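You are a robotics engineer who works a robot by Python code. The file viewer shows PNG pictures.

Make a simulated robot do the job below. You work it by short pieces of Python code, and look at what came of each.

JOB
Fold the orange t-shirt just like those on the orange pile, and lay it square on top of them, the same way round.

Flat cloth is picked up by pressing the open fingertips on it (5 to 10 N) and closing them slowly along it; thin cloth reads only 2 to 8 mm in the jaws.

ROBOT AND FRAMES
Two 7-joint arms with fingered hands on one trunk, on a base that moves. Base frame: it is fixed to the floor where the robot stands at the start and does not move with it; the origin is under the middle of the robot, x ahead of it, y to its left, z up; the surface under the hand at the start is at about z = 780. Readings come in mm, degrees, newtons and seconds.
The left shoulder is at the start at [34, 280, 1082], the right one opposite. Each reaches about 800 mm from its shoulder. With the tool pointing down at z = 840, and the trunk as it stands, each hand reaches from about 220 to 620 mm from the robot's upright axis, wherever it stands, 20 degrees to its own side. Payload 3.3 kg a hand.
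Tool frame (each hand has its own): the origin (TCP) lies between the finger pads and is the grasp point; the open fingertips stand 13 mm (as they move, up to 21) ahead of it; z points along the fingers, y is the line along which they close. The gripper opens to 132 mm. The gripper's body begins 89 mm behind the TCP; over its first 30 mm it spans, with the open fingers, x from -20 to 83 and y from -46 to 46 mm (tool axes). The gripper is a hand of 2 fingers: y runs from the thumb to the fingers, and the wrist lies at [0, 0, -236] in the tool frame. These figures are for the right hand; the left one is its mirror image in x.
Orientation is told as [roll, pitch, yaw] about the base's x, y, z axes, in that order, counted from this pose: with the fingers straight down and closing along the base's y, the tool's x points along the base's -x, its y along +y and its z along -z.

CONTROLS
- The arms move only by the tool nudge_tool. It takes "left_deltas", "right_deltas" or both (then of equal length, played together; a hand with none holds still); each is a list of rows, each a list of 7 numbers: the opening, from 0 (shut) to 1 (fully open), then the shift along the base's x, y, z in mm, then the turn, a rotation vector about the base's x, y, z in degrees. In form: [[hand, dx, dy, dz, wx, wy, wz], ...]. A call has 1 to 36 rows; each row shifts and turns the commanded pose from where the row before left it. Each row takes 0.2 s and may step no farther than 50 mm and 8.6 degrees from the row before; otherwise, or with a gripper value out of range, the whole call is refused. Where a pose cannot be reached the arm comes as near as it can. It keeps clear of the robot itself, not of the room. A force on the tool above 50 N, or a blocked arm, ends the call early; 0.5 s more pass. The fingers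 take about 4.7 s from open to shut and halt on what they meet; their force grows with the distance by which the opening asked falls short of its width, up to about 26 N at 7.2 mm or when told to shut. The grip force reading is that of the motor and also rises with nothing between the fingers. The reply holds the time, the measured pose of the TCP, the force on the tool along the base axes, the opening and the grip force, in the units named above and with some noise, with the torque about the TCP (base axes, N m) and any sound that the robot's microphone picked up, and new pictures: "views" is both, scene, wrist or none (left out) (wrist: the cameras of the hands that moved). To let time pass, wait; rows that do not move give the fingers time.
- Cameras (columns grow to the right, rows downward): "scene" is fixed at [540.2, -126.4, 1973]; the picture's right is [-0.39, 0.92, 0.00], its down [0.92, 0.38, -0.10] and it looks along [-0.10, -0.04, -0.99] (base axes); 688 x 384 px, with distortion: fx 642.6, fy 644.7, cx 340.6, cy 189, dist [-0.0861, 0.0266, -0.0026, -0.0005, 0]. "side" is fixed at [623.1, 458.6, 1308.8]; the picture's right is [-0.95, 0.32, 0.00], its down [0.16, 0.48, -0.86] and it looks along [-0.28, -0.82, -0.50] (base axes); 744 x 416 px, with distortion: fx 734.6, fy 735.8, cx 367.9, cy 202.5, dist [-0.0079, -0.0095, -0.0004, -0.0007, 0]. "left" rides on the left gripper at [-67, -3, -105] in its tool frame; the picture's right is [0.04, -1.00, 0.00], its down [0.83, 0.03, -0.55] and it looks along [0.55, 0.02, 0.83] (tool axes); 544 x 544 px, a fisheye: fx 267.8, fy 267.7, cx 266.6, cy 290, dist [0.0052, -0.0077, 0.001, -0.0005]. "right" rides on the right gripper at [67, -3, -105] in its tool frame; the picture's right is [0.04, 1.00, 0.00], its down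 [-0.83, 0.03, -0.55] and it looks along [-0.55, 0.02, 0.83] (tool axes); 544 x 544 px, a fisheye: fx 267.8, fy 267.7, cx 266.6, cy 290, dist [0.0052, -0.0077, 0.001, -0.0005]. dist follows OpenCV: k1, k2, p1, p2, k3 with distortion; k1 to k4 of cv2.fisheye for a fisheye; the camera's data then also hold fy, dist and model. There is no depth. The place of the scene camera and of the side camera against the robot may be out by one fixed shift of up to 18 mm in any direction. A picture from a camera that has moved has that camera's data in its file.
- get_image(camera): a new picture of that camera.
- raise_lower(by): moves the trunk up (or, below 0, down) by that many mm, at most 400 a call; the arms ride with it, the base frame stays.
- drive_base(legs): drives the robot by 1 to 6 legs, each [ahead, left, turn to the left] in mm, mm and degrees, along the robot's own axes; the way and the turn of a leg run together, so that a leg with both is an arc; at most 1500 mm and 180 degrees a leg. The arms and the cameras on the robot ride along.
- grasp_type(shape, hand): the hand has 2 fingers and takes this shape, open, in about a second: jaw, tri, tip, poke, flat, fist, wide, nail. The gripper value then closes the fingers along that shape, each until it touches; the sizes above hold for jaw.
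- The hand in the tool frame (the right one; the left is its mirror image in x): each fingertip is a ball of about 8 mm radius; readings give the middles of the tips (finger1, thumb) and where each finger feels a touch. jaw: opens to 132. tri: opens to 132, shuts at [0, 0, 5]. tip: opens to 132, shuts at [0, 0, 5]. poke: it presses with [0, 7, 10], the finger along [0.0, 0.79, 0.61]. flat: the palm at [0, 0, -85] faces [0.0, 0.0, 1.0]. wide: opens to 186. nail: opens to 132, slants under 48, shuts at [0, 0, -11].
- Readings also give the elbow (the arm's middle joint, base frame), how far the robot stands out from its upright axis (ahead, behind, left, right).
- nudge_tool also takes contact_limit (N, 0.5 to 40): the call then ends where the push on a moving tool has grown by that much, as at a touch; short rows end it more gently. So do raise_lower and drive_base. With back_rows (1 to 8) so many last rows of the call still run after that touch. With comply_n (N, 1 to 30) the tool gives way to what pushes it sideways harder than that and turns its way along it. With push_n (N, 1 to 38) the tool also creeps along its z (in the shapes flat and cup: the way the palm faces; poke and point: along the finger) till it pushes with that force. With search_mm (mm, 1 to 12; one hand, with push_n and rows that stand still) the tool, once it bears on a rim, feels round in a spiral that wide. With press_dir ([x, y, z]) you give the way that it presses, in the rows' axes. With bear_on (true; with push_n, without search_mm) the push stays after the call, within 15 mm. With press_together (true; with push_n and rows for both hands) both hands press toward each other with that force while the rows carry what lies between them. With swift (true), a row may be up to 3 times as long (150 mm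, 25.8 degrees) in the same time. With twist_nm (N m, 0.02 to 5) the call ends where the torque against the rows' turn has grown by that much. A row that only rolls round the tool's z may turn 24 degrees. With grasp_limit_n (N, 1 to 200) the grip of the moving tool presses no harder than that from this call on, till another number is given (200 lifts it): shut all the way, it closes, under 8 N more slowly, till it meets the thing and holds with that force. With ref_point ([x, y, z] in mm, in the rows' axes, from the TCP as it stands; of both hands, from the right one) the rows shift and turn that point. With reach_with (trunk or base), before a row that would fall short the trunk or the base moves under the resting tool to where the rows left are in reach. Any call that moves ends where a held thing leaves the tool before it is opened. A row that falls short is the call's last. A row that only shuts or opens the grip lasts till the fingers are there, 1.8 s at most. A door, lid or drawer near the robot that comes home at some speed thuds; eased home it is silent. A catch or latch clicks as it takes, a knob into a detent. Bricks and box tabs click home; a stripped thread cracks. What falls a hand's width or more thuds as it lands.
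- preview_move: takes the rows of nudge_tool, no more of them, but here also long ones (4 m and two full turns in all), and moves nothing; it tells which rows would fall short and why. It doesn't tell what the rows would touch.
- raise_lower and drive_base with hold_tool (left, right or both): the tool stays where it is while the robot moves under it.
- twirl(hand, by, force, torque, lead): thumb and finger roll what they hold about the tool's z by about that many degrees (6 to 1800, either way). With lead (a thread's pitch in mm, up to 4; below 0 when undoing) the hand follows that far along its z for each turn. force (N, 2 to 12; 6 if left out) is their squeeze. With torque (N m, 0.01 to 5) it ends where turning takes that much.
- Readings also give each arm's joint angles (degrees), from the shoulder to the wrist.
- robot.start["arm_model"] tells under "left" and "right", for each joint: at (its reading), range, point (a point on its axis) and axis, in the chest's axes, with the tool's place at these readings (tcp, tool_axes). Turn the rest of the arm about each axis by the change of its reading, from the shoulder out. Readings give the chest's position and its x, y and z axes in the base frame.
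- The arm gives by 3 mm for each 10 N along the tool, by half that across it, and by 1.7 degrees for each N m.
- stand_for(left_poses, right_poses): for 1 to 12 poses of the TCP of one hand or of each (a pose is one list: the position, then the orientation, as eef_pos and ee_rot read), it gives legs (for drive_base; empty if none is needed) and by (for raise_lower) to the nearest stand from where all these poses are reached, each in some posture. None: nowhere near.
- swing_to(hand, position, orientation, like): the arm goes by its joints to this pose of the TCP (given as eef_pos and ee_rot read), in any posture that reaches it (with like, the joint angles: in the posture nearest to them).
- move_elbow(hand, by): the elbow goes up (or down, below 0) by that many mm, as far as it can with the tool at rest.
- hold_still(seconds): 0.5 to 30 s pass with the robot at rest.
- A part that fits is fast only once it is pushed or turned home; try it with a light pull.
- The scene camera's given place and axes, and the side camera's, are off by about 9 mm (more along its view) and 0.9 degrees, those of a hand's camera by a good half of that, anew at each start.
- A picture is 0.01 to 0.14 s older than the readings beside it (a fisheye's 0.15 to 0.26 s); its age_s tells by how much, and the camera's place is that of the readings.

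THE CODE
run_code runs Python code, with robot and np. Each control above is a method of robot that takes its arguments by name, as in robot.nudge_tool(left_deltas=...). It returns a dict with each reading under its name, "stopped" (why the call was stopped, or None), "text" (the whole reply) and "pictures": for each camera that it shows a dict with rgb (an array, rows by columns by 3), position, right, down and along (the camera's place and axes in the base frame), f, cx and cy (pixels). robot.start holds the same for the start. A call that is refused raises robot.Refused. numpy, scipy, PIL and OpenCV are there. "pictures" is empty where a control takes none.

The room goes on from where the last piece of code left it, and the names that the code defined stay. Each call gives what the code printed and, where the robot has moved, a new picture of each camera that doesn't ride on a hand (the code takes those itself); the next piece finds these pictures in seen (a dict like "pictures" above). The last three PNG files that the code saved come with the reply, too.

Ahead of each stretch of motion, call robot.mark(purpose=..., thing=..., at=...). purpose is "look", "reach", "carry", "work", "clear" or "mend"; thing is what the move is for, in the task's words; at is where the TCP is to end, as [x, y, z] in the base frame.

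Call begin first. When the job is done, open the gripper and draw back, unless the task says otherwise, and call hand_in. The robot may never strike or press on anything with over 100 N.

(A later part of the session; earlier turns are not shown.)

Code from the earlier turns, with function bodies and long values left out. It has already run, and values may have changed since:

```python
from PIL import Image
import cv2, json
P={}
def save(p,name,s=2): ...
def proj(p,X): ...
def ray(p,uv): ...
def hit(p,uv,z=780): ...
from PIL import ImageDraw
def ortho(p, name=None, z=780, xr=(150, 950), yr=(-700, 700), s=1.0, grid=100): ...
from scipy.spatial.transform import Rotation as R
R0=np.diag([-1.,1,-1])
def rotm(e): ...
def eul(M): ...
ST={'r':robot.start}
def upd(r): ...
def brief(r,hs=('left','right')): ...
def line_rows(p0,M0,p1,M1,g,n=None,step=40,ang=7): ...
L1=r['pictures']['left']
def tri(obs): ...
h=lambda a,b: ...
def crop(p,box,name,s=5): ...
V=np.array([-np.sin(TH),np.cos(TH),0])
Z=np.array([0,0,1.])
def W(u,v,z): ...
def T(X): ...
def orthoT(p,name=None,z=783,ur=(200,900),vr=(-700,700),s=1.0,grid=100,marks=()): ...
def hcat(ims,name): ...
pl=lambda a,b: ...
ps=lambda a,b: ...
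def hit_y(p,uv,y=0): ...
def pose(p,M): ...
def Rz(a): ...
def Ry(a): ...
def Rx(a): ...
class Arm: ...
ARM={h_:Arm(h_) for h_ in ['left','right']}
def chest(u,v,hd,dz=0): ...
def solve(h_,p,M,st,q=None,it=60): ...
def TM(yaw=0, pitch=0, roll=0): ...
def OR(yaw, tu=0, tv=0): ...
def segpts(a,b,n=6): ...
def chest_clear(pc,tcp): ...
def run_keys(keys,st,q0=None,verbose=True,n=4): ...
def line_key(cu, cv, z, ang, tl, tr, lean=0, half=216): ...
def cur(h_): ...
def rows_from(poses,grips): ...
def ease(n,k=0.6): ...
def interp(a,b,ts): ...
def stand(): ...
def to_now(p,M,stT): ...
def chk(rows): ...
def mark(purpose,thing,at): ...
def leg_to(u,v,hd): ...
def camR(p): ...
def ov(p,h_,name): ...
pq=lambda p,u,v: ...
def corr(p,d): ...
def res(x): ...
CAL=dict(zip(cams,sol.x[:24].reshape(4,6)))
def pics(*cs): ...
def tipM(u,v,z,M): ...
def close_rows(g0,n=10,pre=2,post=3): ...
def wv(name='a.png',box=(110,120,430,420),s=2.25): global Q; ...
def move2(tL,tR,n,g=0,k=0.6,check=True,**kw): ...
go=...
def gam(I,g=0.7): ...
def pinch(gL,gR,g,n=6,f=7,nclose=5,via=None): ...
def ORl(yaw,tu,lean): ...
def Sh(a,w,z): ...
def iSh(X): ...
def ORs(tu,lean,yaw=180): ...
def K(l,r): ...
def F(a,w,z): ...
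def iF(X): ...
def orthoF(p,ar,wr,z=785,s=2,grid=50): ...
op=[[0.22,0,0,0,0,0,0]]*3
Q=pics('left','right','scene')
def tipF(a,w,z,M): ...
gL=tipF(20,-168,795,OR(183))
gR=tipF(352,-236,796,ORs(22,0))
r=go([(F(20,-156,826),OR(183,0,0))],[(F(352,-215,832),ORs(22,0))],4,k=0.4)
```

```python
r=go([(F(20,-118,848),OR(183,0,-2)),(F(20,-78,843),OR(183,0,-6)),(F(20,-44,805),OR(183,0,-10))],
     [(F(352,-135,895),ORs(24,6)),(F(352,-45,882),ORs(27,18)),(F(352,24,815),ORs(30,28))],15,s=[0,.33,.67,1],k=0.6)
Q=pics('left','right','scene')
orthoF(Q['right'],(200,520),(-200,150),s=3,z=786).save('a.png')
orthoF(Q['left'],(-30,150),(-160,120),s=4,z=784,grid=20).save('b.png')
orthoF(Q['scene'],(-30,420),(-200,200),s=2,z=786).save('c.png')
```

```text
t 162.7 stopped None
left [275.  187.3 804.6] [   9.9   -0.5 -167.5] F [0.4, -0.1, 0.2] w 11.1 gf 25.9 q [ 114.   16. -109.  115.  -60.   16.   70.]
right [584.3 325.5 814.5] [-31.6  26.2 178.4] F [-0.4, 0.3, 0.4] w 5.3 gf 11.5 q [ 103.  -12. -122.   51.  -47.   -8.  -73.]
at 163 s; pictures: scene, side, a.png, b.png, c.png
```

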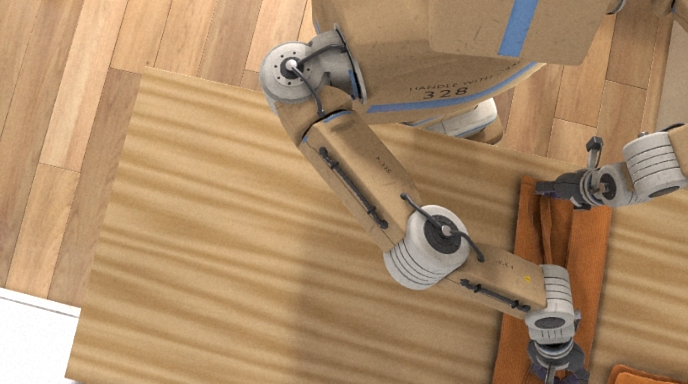

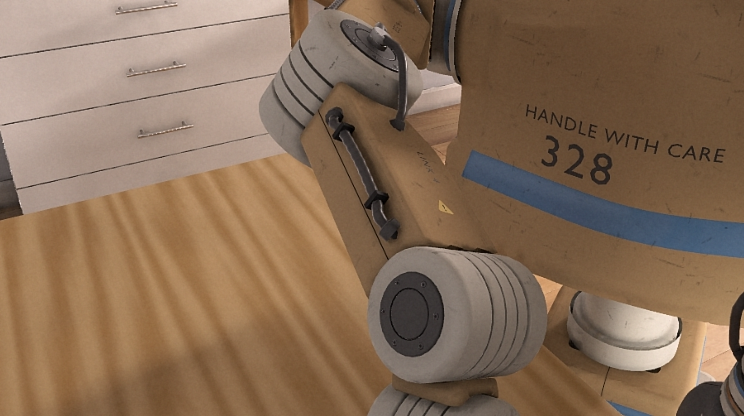

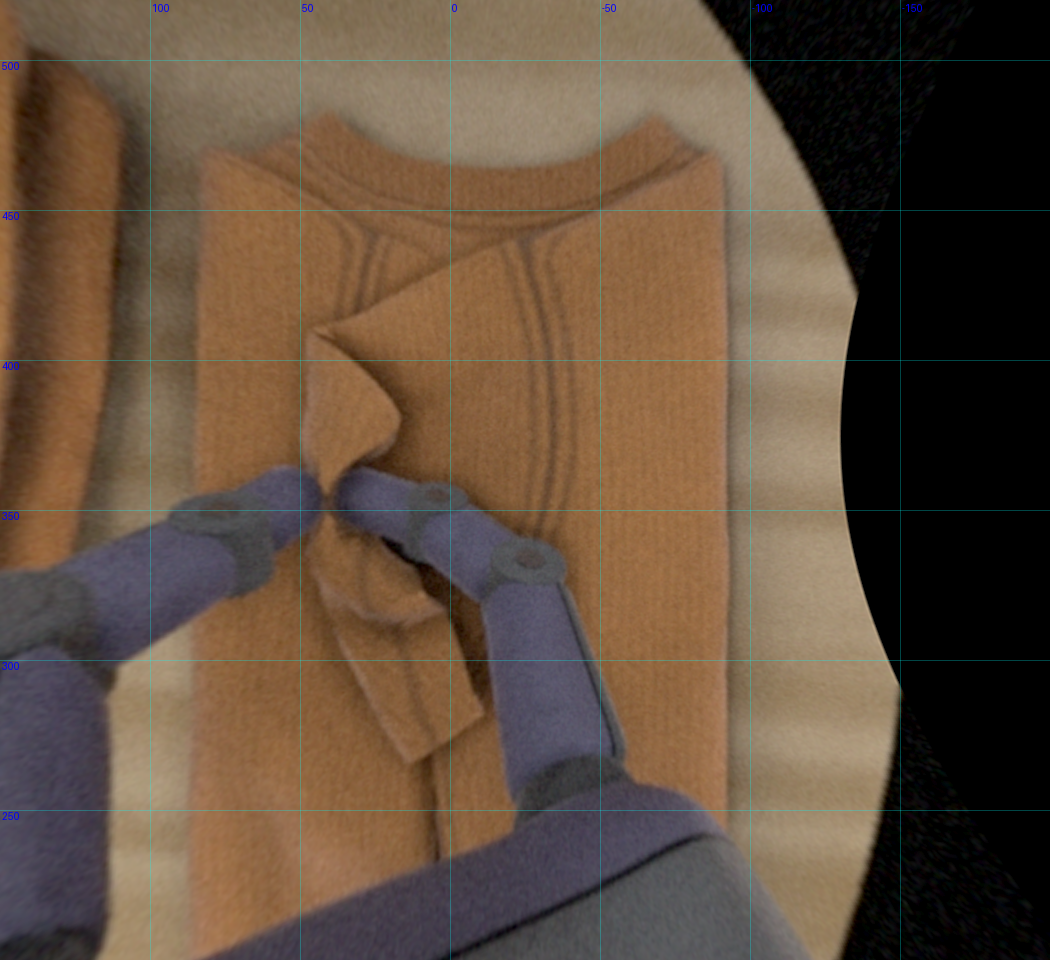

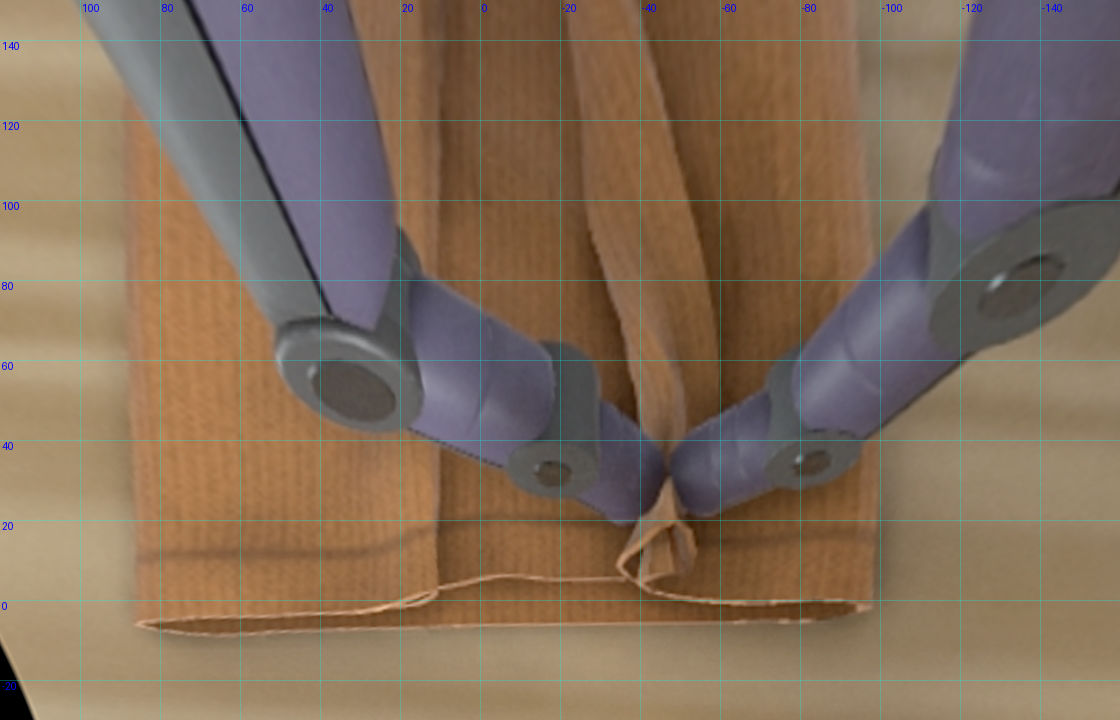

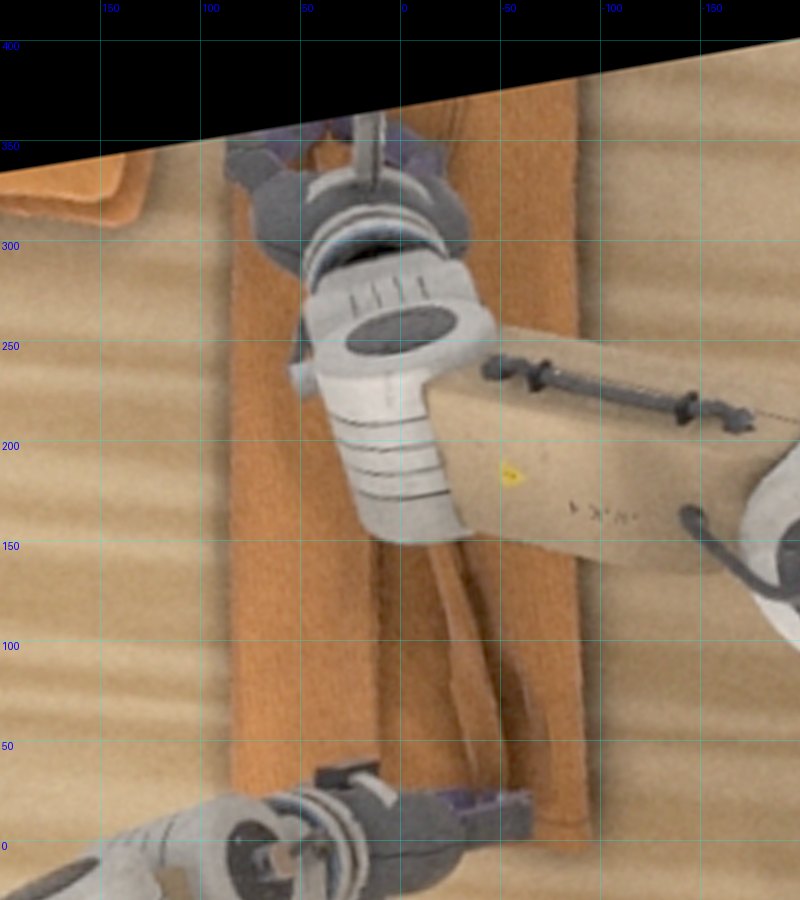

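```python
r=go([(F(20,-72,832),OR(183,0,-8)),(F(20,-92,838),OR(183,0,-8)),(F(20,-59,804),OR(183,0,-12))],
     [(F(350,-35,872),ORs(29,20)),(F(349,-80,885),ORs(28,16)),(F(349,-7,813),ORs(29,18))],13,s=[0,.3,.52,1],k=0.5)
Q=pics('left','right','scene')
hcat([orthoF(Q['right'],(200,520),(-150,130),s=2.5,z=786),orthoF(Q['scene'],(-30,370),(-150,130),s=2,z=786)],'a.png')
orthoF(Q['left'],(-30,150),(-160,120),s=4,z=784,grid=20).save('b.png')
```

```text
t 166.2 stopped None
left [277.4 172.4 804.2] [  12.2   -0.6 -167.4] F [0.4, 0.2, -0.1] w 10.9 gf 26.2 q [ 113.   15. -109.  116.  -59.   15.   71.]
right [589.2 294.3 812.8] [ -20.    27.5 -176.7] F [-0.5, 0.1, 0.2] w 4.9 gf 11.5 q [ 103.  -16. -122.   44.  -58.   -0.  -78.]
at 167 s; pictures: scene, side, a.png, b.png
```

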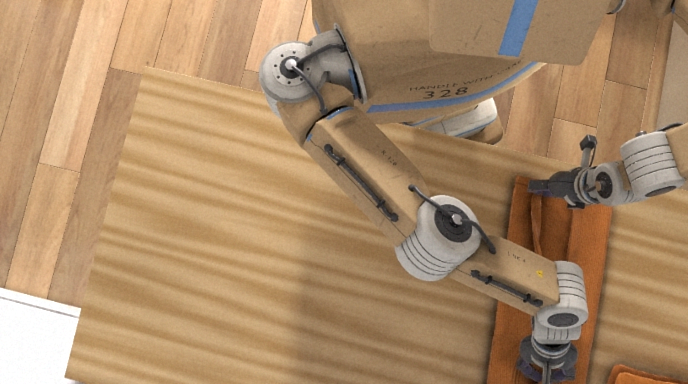

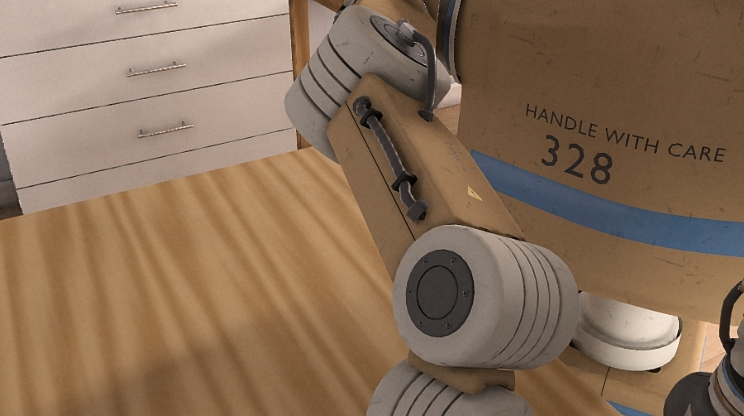

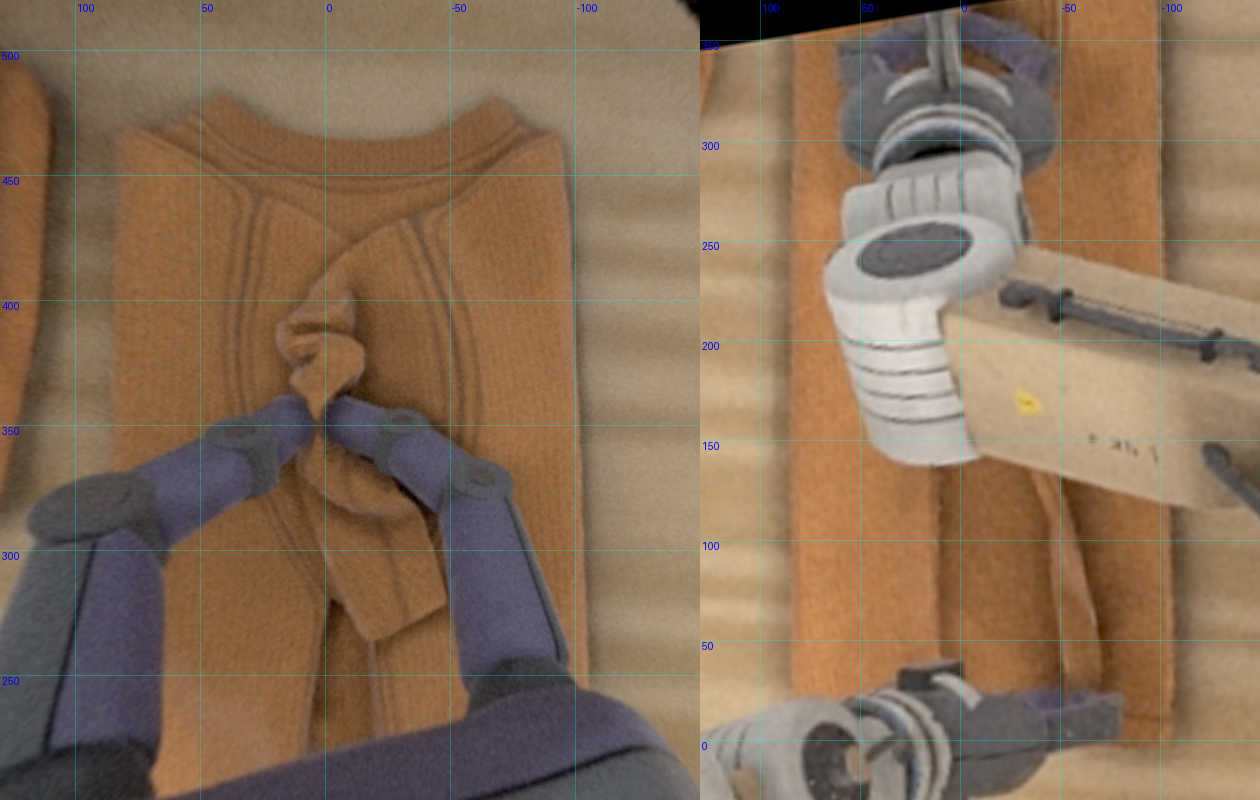

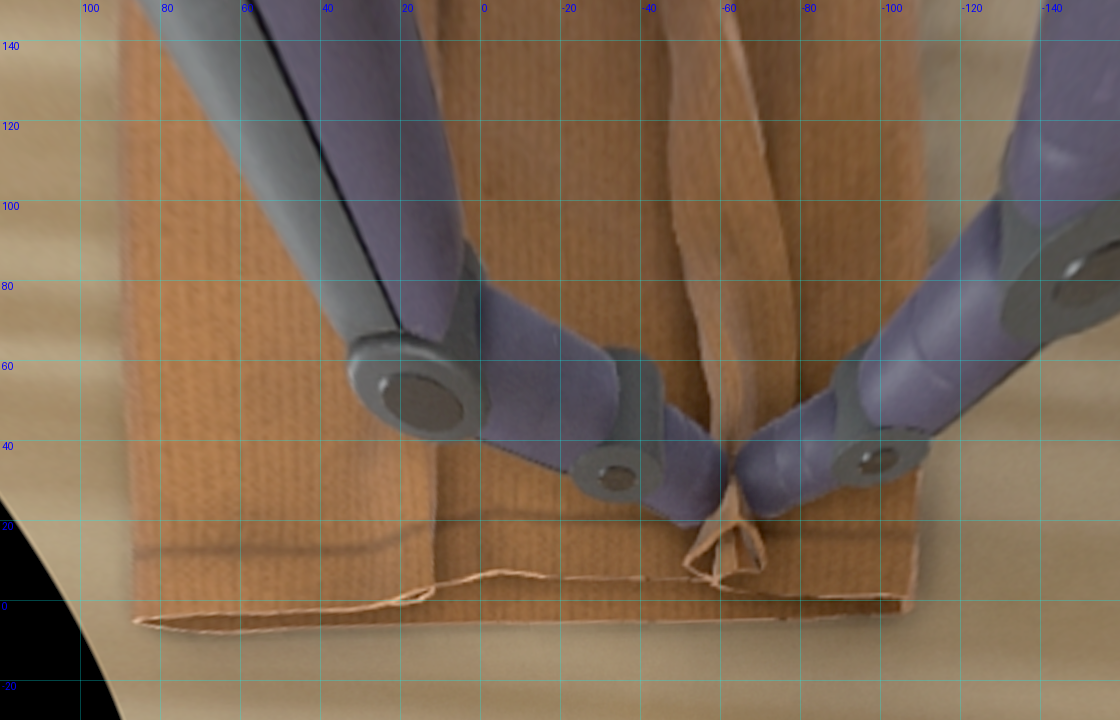

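```python
mark('clear','orange t-shirt',F(25,-10,880))
def rel(h_,d,g): return [float(g)]+[float(x) for x in d]+[0,0,0]
wv_=F(0,1,0)-F(0,0,0)
rl=[rel('left',0*wv_,0.2),rel('left',0*wv_,0.2)]+[rel('left',7*wv_,0.2)]*2+[rel('left',9*wv_+1*Z,0.2)]*3
rr=[rel('right',0*wv_,0.2),rel('right',0*wv_,0.2)]+[rel('right',7*wv_,0.2)]*2+[rel('right',10*wv_+1*Z,0.2)]*3
pv=robot.preview_move(left_deltas=rl,right_deltas=rr)['text']; print(pv[:300])
r=upd(robot.nudge_tool(left_deltas=rl,right_deltas=rr)); brief(r)
r=go([(F(25,-8,885),OR(183,0,-8))],[(F(340,20,905),ORs(29,20))],5,g=0.25)
Q=pics('left','right','scene')
hcat([orthoF(Q['right'],(170,520),(-150,130),s=2.5,z=790),orthoF(Q['left'],(-30,320),(-150,130),s=2.5,z=786)],'a.png')
```

```text
right hand would fall short: row 7 (row 7: the arm would meet the robot's body; short by 10.0 mm and 0.0 degrees; no clear posture reaches the last pose from here; it does with the base 100.0 mm ahead and 0.0 to the left; it does with the tool turned by [13.0, 1.0, 7.0] degrees about the base axes; 
t 171.3 stopped None
left [268.7 212.7 806.8] [  12.2   -0.6 -167.4] F [0.5, 0.1, -0.1] w 27.5 gf 0.1 q [ 114.   21. -111.  114.  -60.   17.   64.]
right [581.8 327.8 815.6] [ -20.1   27.6 -176.8] F [-0.3, 0.4, -0.2] w 26.2 gf 0.1 q [  78.  -17.  -42.   30.  -39.  -67. -156.]
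t 173.2 stopped None
left [271.3 223.9 885.3] [   8.1   -0.6 -167.3] F [0.5, 0.3, -0.1] w 33.2 gf 0.0 q [ 126.   20. -107.  113.  -66.   29.   65.]
right [573.5 317.2 905. ] [ -22.9   27.  -177.5] F [-0.3, 0.7, -0.5] w 31.8 gf 0.0 q [  81.  -17.  -26.   42.  -56.  -81. -148.]
at 173 s; pictures: scene, side, a.png
```

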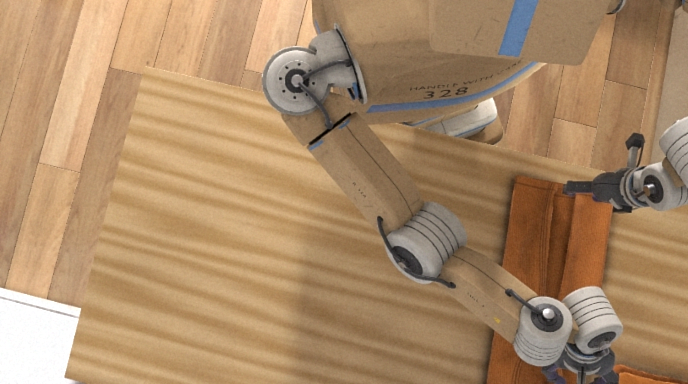

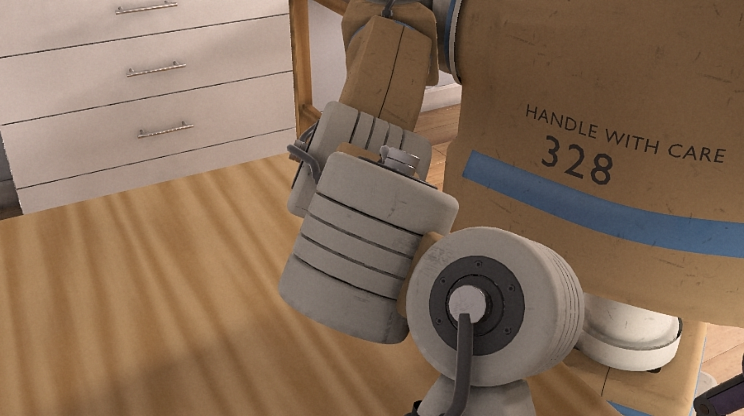

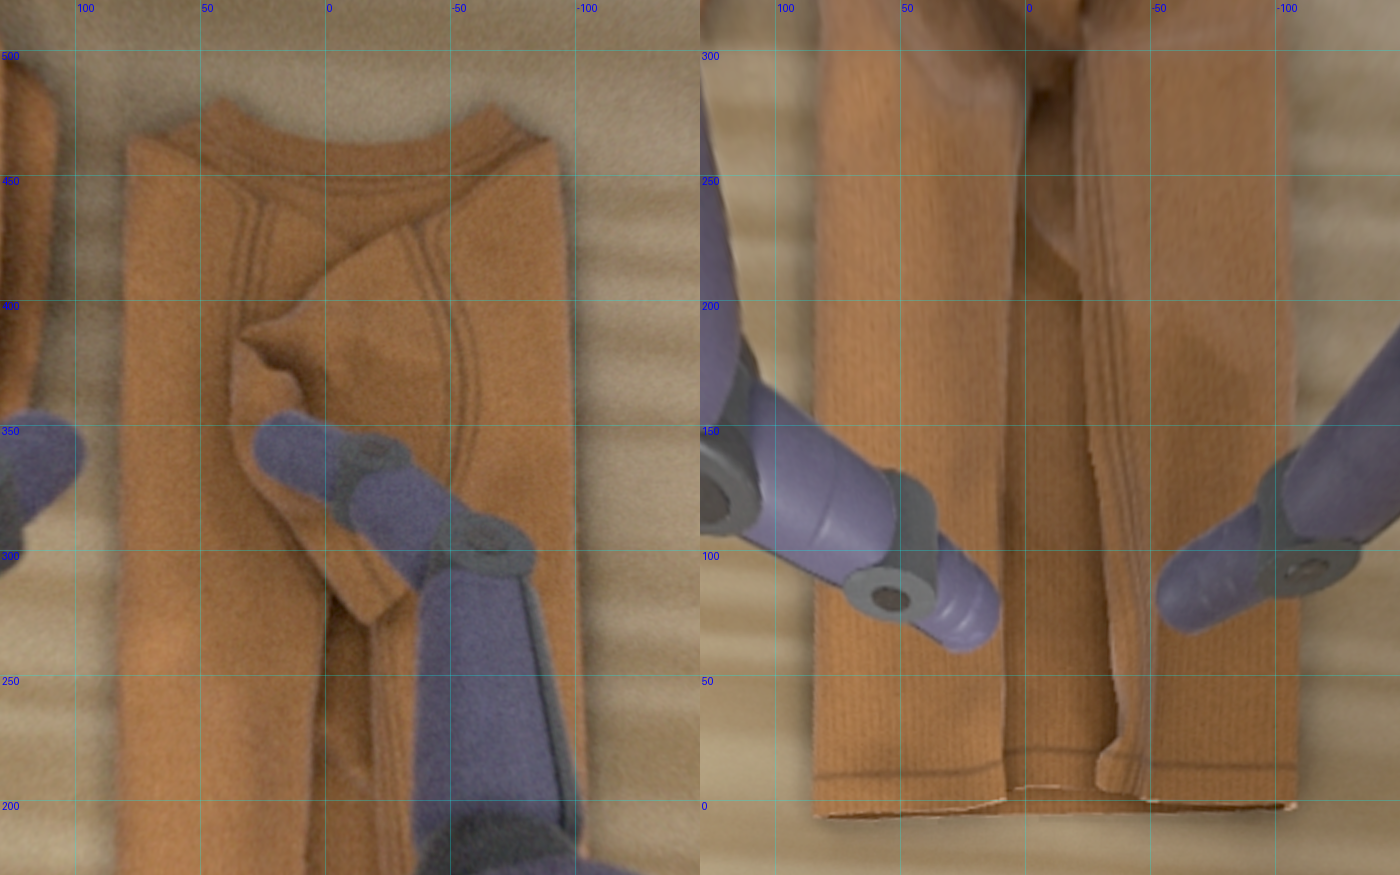

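```python
PLc=corr(P['left'],CAL['left']); L1c=corr(L1,CAL['left'])
def hit_v(p,uv,v):
    w=ray(p,uv); return T(p['position']+w*(v-p['position']@V)/(w@V))
for v in [640,690]: print(v,'plate',hit_v(PLc,h(57,848),v).round(),'lever',hit_v(PLc,h(35,885),v-55).round(),hit_v(PLc,h(130,936),v-55).round())
print('tri plate',T(tri([(PLc,h(57,848)),(L1c,h(143,1018))])[0]))
print('door foot',T(hit(PLc,h(402,695),0)),T(hit(PLc,h(362,628),0)))
def DG(side,phi,lean,flip=False):
    # closing axis phi deg off the strip's length toward the hand's own side; fingers lean inward/forward about it
    sg=1 if side=='left' else -1
    c=np.array([np.cos(np.radians(phi)),sg*np.sin(np.radians(phi)),0]); d=np.array([np.sin(np.radians(phi)),-sg*np.cos(np.radians(phi)),0])
    z=-Z*np.cos(np.radians(lean))+d*np.sin(np.radians(lean)); up=d*np.cos(np.radians(lean))+Z*np.sin(np.radians(lean))
    x=(-up if side=='left' else up)*(-1 if flip else 1)
    return Rz(9.6+2.8)@np.stack([x,np.cross(z,x),z],1)
q0={'left':np.array([105,5,-120,60,-60,0,-130.]),'right':np.array([105,5,-120,60,-60,0,-130.])}
for phi,ln in [(35,40),(45,38)]:
  for st in [(120,185,3,0),(118,150,8,0)]:
    print(phi,ln,st)
    run_keys([K((F(450,56,795),DG('left',phi,ln)),(F(450,-70,795),DG('right',phi,ln))),K((F(300,56,960),DG('left',phi,30)),(F(300,-70,960),DG('right',phi,30)))],st,q0)
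for st in [(10,160,3,0),(20,130,8,0)]:
    print(st); run_keys([K((F(200,56,960),DG('left',45,30)),(F(200,-70,960),DG('right',45,30))),K((F(25,56,815),DG('left',45,18)),(F(25,-70,815),DG('right',45,18)))],st,q0)
print(ST['r']['right_elbow'])
```

```text
640 plate [143. 640. 976.] lever [ 179.  585. 1039.] [  41.  585. 1022.]
690 plate [116. 690. 964.] lever [ 152.  635. 1032.] [1.000e+00 6.350e+02 1.014e+03]
tri plate [117.89504741 686.58126001 957.13245248]
door foot [-592.46301222  672.31520666    0.        ] [-319.92112467  690.28495288    0.        ]
35 40 (120, 185, 3, 0)
   0 l [ 103.    7. -133.   60.  -13.   19. -160.] err 0 0 mg 12 chest 69 elb [ 430.  496. 1107.]
   0 r [ 104.   13. -134.   64.  -12.   19. -162.] err 0 0 mg 10 chest 78 elb [ 459. -123. 1113.]
      arms apart 126.0
   1 l [ 135.   17. -118.  101.  -40.   19. -141.] err 0 0 mg 29 chest 73 elb [ 361.  539. 1258.]
   1 r [ 136.   23. -119.  105.  -41.   19. -144.] err 0 0 mg 28 chest 86 elb [ 390. -176. 1256.]
      arms apart 126.0
35 40 (118, 150, 8, 0)
   0 l [ 100.    2. -136.   48.  -10.   28. -161.] err 0 0 mg 11 chest 59 elb [ 404.  461. 1092.]
   0 r [ 105.   16. -132.   70.  -15.   13. -160.] err 0 0 mg 12 chest 85 elb [ 481. -146. 1118.]
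      arms apart 126.0
   1 l [ 134.   15. -120.   96.  -37.   23. -147.] err 0 0 mg 25 chest 69 elb [ 331.  517. 1257.]
   1 r [ 136.   24. -117.  107.  -44.   16. -138.] err 0 0 mg 30 chest 87 elb [ 417. -188. 1257.]
      arms apart 126.0
45 38 (120, 185, 3, 0)
   0 l [ 103.    7. -127.   64.  -23.   10. -154.] err 0 0 mg 18 chest 67 elb [ 430.  492. 1111.]
   0 r [ 104.   12. -128.   68.  -22.    9. -156.] err 0 0 mg 16 chest 77 elb [ 459. -120. 1117.]
      arms apart 126.0
   1 l [ 134.   16. -113.  103.  -48.   13. -130.] err 0 0 mg 34 chest 70 elb [ 365.  532. 1256.]
   1 r [ 135.   22. -115.  107.  -47.   13. -133.] err 0 0 mg 32 chest 83 elb [ 392. -169. 1257.]
      arms apart 126.0
45 38 (118, 150, 8, 0)
   0 l [ 102.    2. -130.   54.  -20.   18. -156.] err 0 0 mg 16 chest 59 elb [ 404.  460. 1102.]
   0 r [ 105.   16. -126.   73.  -25.    4. -153.] err 0 0 mg 19 chest 84 elb [ 481. -141. 1118.]
      arms apart 126.0
   1 l [ 134.   15. -116.   99.  -43.   17. -136.] err 0 0 mg 31 chest 68 elb [ 333.  513. 1256.]
   1 r [ 134.   22. -112.  109.  -51.   10. -127.] err 0 0 mg 33 chest 84 elb [ 421. -179. 1255.]
      arms apart 126.0
(10, 160, 3, 0)
   0 l [ 128.   20. -106.  101.  -56.   11. -137.] err 0 0 mg 28 chest 83 elb [ 264.  528. 1233.]
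   0 r [ 128.   20. -106.  101.  -56.   11. -136.] err 0 0 mg 28 chest 80 elb [ 302. -179. 1234.]
      arms apart 126.0
   1 l [ 121.    7. -111.  134.  -56.  -10. -101.] err 0 0 mg 10 chest 57 elb [ 294.  465. 1206.]
   1 r [ 121.    6. -111.  134.  -56.  -10. -100.] err 0 0 mg 10 chest 53 elb [ 324. -110. 1206.]
      arms apart 126.0
(20, 130, 8, 0)
   0 l [ 127.   20. -105.   99.  -55.   13. -142.] err 0 0 mg 29 chest 82 elb [ 245.  517. 1229.]
   0 r [ 130.   21. -106.  107.  -56.    9. -127.] err 0 0 mg 28 chest 81 elb [ 333. -188. 1243.]
      arms apart 126.0
   1 l [ 120.   10. -111.  135.  -56.   -9. -108.] err 0 0 mg 9 chest 65 elb [ 275.  474. 1200.]
   1 r [ 123.    2. -110.  135.  -57.  -10.  -89.] err 0 0 mg 9 chest 41 elb [ 348.  -89. 1214.]
      arms apart 126.0
[463.0, -22.0, 1044.0]
at 173 s; pictures: none, as the robot has not moved
```

```python
stB=(118,165,5,0)
PHI,LN=40,38
mark('reach','orange t-shirt',F(450,56,795))
r=upd(robot.move_elbow(hand='right',by=130)); brief(r,['right']); print(r['right_elbow'])
preL=to_now(F(425,62,885),DG('left',PHI,LN),stB); preR=to_now(F(425,-76,885),DG('right',PHI,LN),stB)
pL=cur('left')
midL=((pL[0]+preL[0])/2+[0,0,20]+40*V,Rz(9.6+33.8-5)@R.from_rotvec([-8,-10,0],degrees=True).as_matrix()@Rz(60)@R0)
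go([midL,preL],[interp(cur('right'),preR,[.6])[0],preR],30,g=0.27,s=[0,.5,1],k=0.15,dry=True)
print(eul(pL[1]),eul(midL[1]),eul(preL[1]),eul(cur('right')[1]),eul(preR[1]))
```

```text
t 174.3 stopped None
right [573.1 318.6 904.7] [ -23.    27.  -177.5] F [-0.5, 0.5, -0.4] w 31.8 gf 0.1 q [  94.  -17.  -50.   26.  -69.  -55. -126.]
[455.0, -16.0, 1102.0]
['max step 10.7 mm 7.9 deg', 'max step 3.7 mm 3.4 deg'] every row is in reach
left fingertips at the last pose, as now bent (base frame): [[516.0, 364.0, 881.0], [508.0, 316.0, 881.0]]
right fingertips at the last pose, as now bent (base frame): [[624.0, 241.0, 880.0], [575.0, 239.0, 881.0]]
[   8.1   -0.6 -167.3] [-12.66498917   1.91254381  98.18773577] [-7.9513867e-16 -3.8000000e+01 -8.8000000e+00] [ -23.    27.  -177.5] [ 6.36110936e-15  3.80000000e+01 -8.88000000e+01]
at 174 s; pictures: scene, side
```

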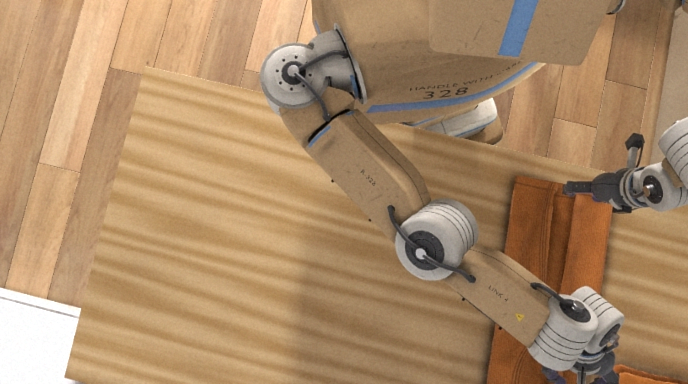

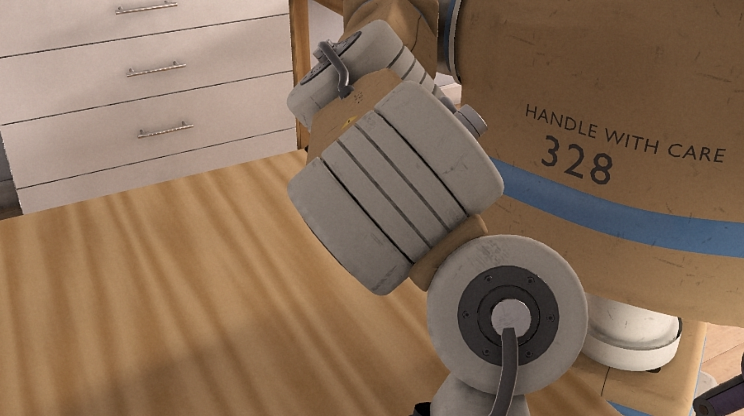

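```python
r=go([midL,preL],[interp(cur('right'),preR,[.6])[0],preR],30,g=0.27,s=[0,.5,1],k=0.15)
print(T(r['left_elbow']),T(r['right_elbow']))
lg=leg_to(114,163,5); print(lg)
r=upd(robot.drive_base(legs=[lg])); brief(r); print(stand(),iF(cur('left')[0]),iF(cur('right')[0]),T(r['left_elbow']),r.get('sound'))
Q=pics('left','right','scene')
hcat([orthoF(Q['left'],(300,540),(-130,170),s=2.5,z=789),orthoF(Q['right'],(300,540),(-130,170),s=2.5,z=789)],'a.png')
hcat([gam(Image.fromarray(Q[c]['rgb']).resize((760,760),Image.BICUBIC)) for c in ['left','right']],'c.png')
```

```text
t 181.4 stopped None
left [509.7 340.5 885.1] [ -0.2 -37.9  -8.9] F [0.2, 0.5, 0.4] w 36.0 gf 0.0 q [ 117.   11. -129.   74.  -23.   18. -152.]
right [599.4 236.  884.9] [  0.1  37.9 -88.8] F [0.0, 0.2, 0.1] w 34.2 gf 0.0 q [ 101.   24.  -92.   77.  -55.    2. -172.]
[ 174.85412959  314.24040696 1183.        ] [ 557.69372946 -252.54247984 1119.        ]
[112.07743697243333, 260.5180088086044, -28.799999999999997]
t 183.4 stopped None
left [646.6 370.1 886.3] [ -0.1 -38.  -38. ] F [0.6, 0.3, 0.3] w 36.0 gf 0.1 q [ 118.   11. -129.   74.  -23.   18. -152.]
right [675.1 234.9 886.3] [   0.2   38.  -117.8] F [0.7, 0.3, 0.4] w 34.2 gf 0.0 q [ 102.   24.  -92.   77.  -55.    2. -172.]
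(np.float64(111.59360042397239), np.float64(163.88471052668334), 4.5, 2.2000000000000455) [422.4334632   54.51376621 886.3       ] [421.2364069  -83.65228264 886.3       ] [ 394.93851676  500.14054823 1184.        ] None
at 183 s; pictures: scene, side, a.png, c.png
```

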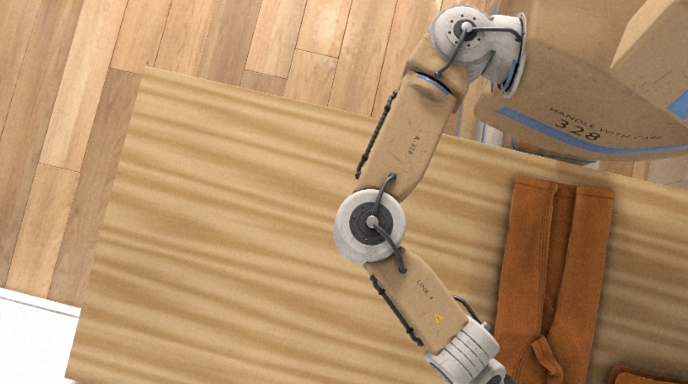

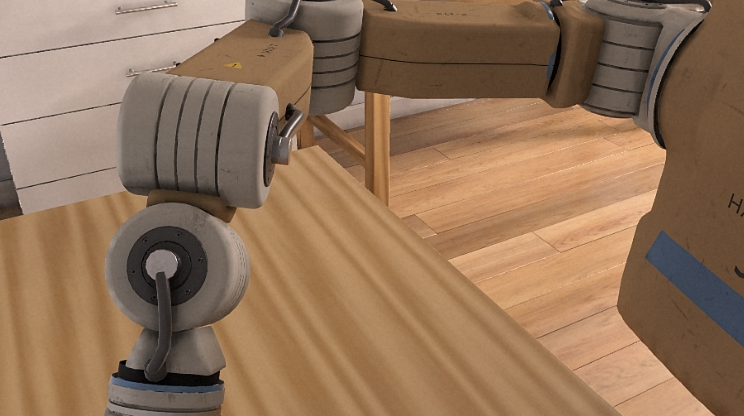

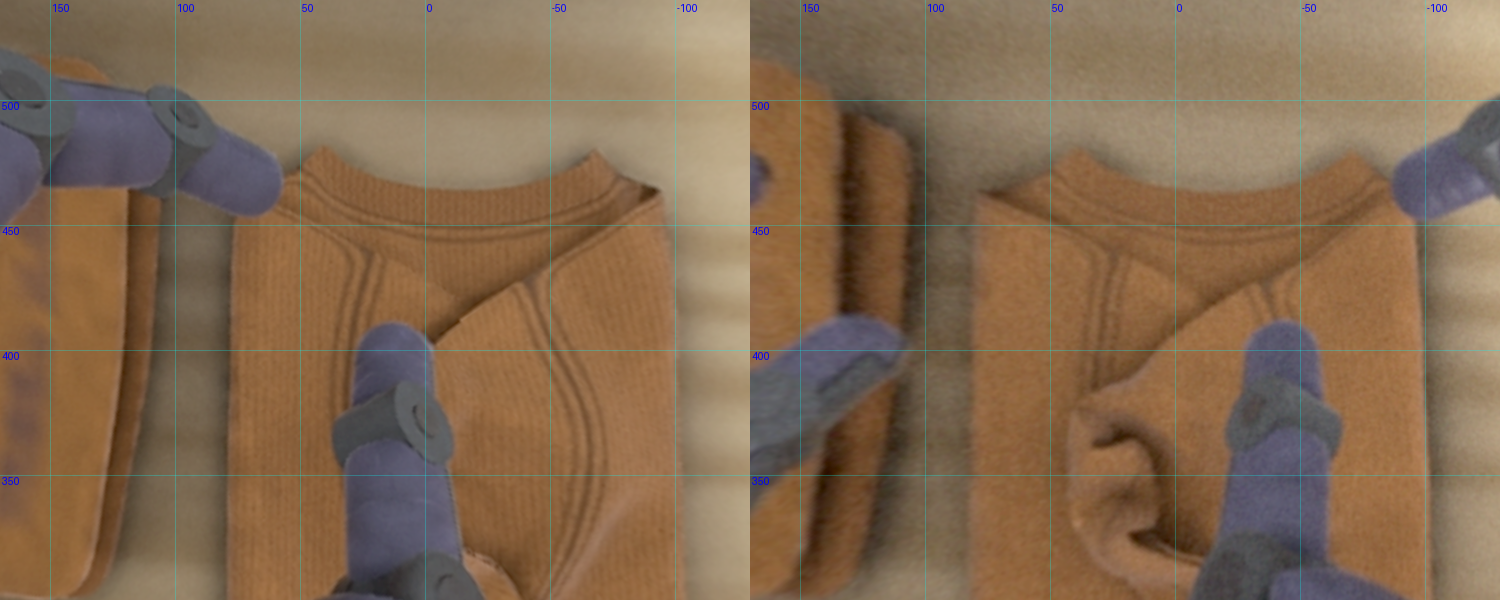

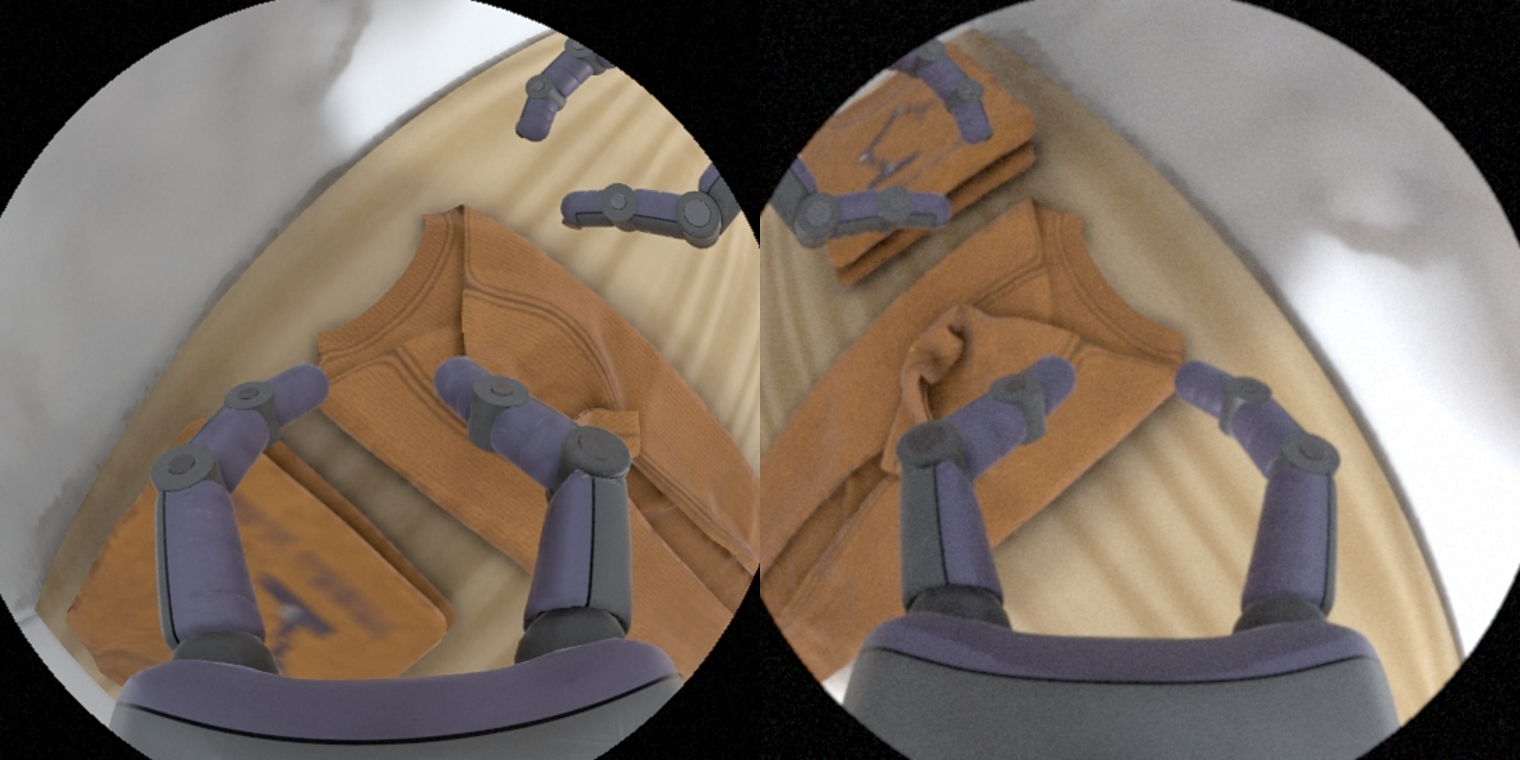

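```python
p_,M_=cur('left'); kn=[]
for uv,xo in [((250/1.4,395/1.4),-10),((180/1.4,464/1.4),-11)]:
    o=M_.T@(Q['left']['position']-p_); d=M_.T@ray(Q['left'],uv); X=o+d*(xo-o[0])/d[0]; X[0]=0; kn.append(X); print(X.round())
for wc in [63,52,47]:
    g=tipF(446,wc,791,DG('left',PHI,LN))
    print(wc,[iF(g[0]+g[1]@X).round() for X in [np.array([0,26,5.])]+kn+[np.array([0,35,-95.])]])
for wc in [52]:
    g=tipF(446,wc,791,DG('left',25,LN)); print('phi25',[iF(g[0]+g[1]@X).round() for X in [np.array([0,26,5.])]+kn])
```

```text
[  0.  39. -14.]
[  0.  49. -45.]
63 [array([466.,  80., 791.]), array([469.,  97., 806.]), array([463., 118., 831.]), array([433., 133., 870.])]
52 [array([466.,  69., 791.]), array([469.,  86., 806.]), array([463., 107., 831.]), array([433., 122., 870.])]
47 [array([466.,  64., 791.]), array([469.,  81., 806.]), array([463., 102., 831.]), array([433., 117., 870.])]
phi25 [array([470.,  63., 791.]), array([477.,  79., 806.]), array([477., 101., 831.])]
at 183 s; pictures: none, as the robot has not moved
```

```python
gL=tipF(447,53,799,DG('left',PHI,LN)); gR=tipF(447,-75,799,DG('right',PHI,LN))
r=pinch(gL,gR,0.27,n=6,nclose=6)
if r:
    pL,pR=cur('left'),cur('right'); print(iF(pL[0]),iF(pR[0]))
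    av=F(1,0,0)-F(0,0,0)
    mark('work','orange t-shirt',F(25,53,815))
    r=go([(pL[0]+50*Z-38*av,pL[1])],[(pR[0]+50*Z-38*av,pR[1])],5,k=0.4)
    wv(box=(40,80,500,440),s=1.65)
```

```text
t 185.2 stopped None
left [668.7 376.5 802.2] [  0.1 -37.9 -37.7] F [0.3, 0.2, 0.3] w 36.0 gf 0.1 q [ 105.    6. -132.   62.  -18.   17. -157.]
right [697.3 246.4 802.1] [ 1.000e-01  3.790e+01 -1.178e+02] F [0.5, 0.7, 0.0] w 34.2 gf 0.0 q [  98.   18. -109.   67.  -36.    6. -172.]
t 189.3 stopped None
left [668.6 375.4 793.4] [ -0.1 -38.2 -37.7] F [-1.2, -1.2, 7.2] w 9.9 gf 26.0 q [ 103.    6. -132.   60.  -17.   17. -157.]
right [696.6 248.3 794.1] [  -0.2   38.2 -117.3] F [-1.5, 2.1, 6.9] w 11.6 gf 26.1 q [  96.   17. -110.   66.  -35.    7. -173.]
[[-0.7, 6.2, 3.0], [-0.5, -9.7, 1.5]] [[0.0, 6.2, 2.2], [0.5, -11.5, 1.9]]
[445.05835055  54.96595209 793.4       ] [445.11231426 -75.18168365 794.1       ]
t 191.3 stopped None
left [631.  368.4 840.6] [  0.1 -37.9 -37.7] F [0.5, 0.0, 0.3] w 9.9 gf 26.0 q [ 113.   12. -130.   79.  -21.   10. -153.]
right [660.5 239.  840.1] [   0.    37.8 -117.3] F [-0.1, 0.5, -0.1] w 10.9 gf 25.9 q [ 107.   22. -115.   84.  -35.    3. -161.]
at 191 s; pictures: scene, side, a.png
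```

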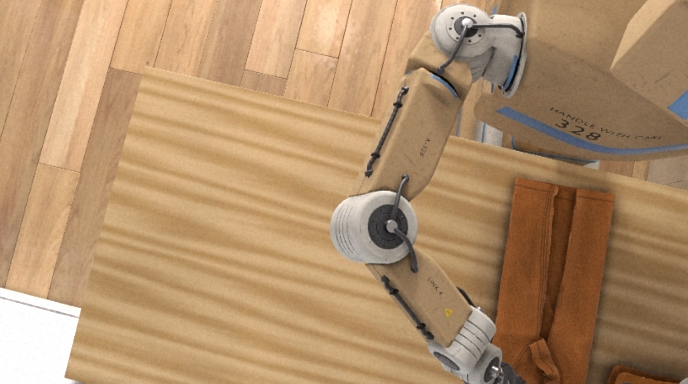

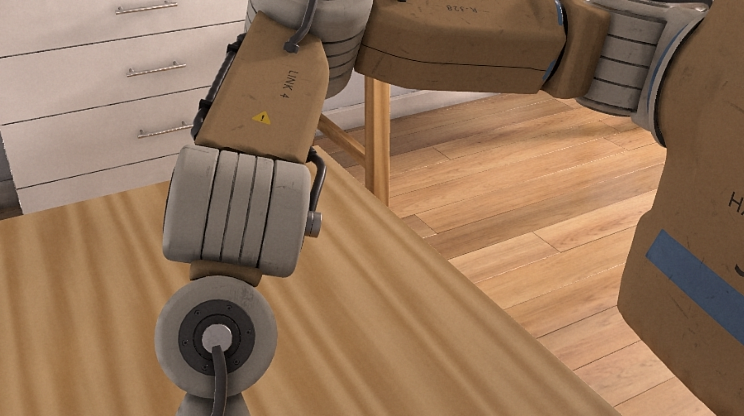

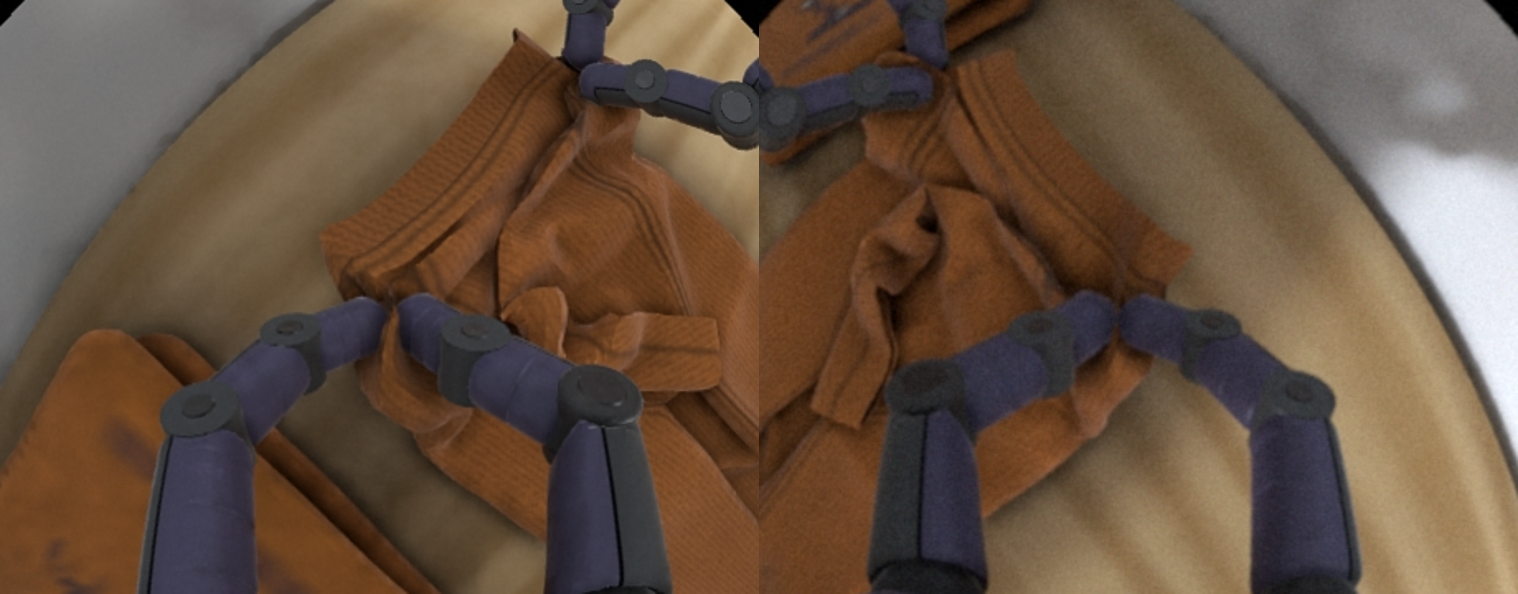

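```python
def DGt(side,t,ln=LN): return R.from_rotvec(-t*(F(0,1,0)-F(0,0,0)),degrees=True).as_matrix()@DG(side,PHI,ln)
qn={h_:ST['r'][h_+'_joint angles'] for h_ in ARM}
keys=[K((F(245,55,985),DGt('left',10)),(F(245,-75,985),DGt('right',10))),K((F(140,55,905),DGt('left',22)),(F(140,-75,905),DGt('right',22))),K((F(45,55,828),DGt('left',30)),(F(45,-75,828),DGt('right',30)))]
run_keys(keys[:1],stand(),qn); run_keys(keys,(-70,150,4.5,0),qn)
r=go([(F(325,55,918),DGt('left',5)),keys[0]['left']],[(F(325,-75,918),DGt('right',5)),keys[0]['right']],10,s=[0,.5,1])
if r:
    print(T(r['left_elbow']))
    wv(box=(0,0,544,544),s=1.4)
```

```text
0 l [ 141.   26. -116.  129.  -38.   -9. -129.] err 0 0 mg 15 chest 94 elb [ 308.  565. 1277.]
   0 r [ 133.   32. -103.  133.  -53.  -11. -126.] err 0 0 mg 11 chest 106 elb [ 386. -228. 1245.]
      arms apart 130.0
   0 l [ 128.   14. -126.   80.  -27.   15. -153.] err 0 0 mg 19 chest 71 elb [ 186.  501. 1229.]
   0 r [ 129.   18. -124.   84.  -30.   11. -152.] err 0 0 mg 20 chest 78 elb [ 234. -178. 1230.]
      arms apart 130.0
   1 l [ 121.   26. -123.  120.  -25.  -32. -155.] err 0 0 mg 17 chest 100 elb [ 184.  555. 1191.]
   1 r [ 120.   28. -121.  123.  -30.  -36. -151.] err 0 0 mg 21 chest 103 elb [ 242. -223. 1187.]
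      arms apart 130.0
   2 l [ 113.   11. -145.  137.    8.  -71. -170.] err 7 2 mg 2 chest 73 elb [ 219.  494. 1154.]
   2 r [ 106.    7. -128.  139.  -64.  -79. -107.] err 0 0 mg 5 chest 63 elb [ 276. -116. 1124.]
      arms apart 130.0
t 193.9 stopped None
left [473.5 332.5 985.1] [ 10.4 -43.9 -44.3] F [0.4, 0.3, 0.4] w 9.9 gf 25.2 q [ 145.   25. -119.  130.  -35.   -8. -127.]
right [501.3 204.9 985.5] [  10.4   44.3 -111.2] F [0.1, 0.5, -0.4] w 10.9 gf 25.3 q [ 135.   32. -103.  134.  -53.  -11. -123.]
[ 298.41322023  559.06310019 1288.        ]
at 195 s; pictures: scene, side, a.png
```

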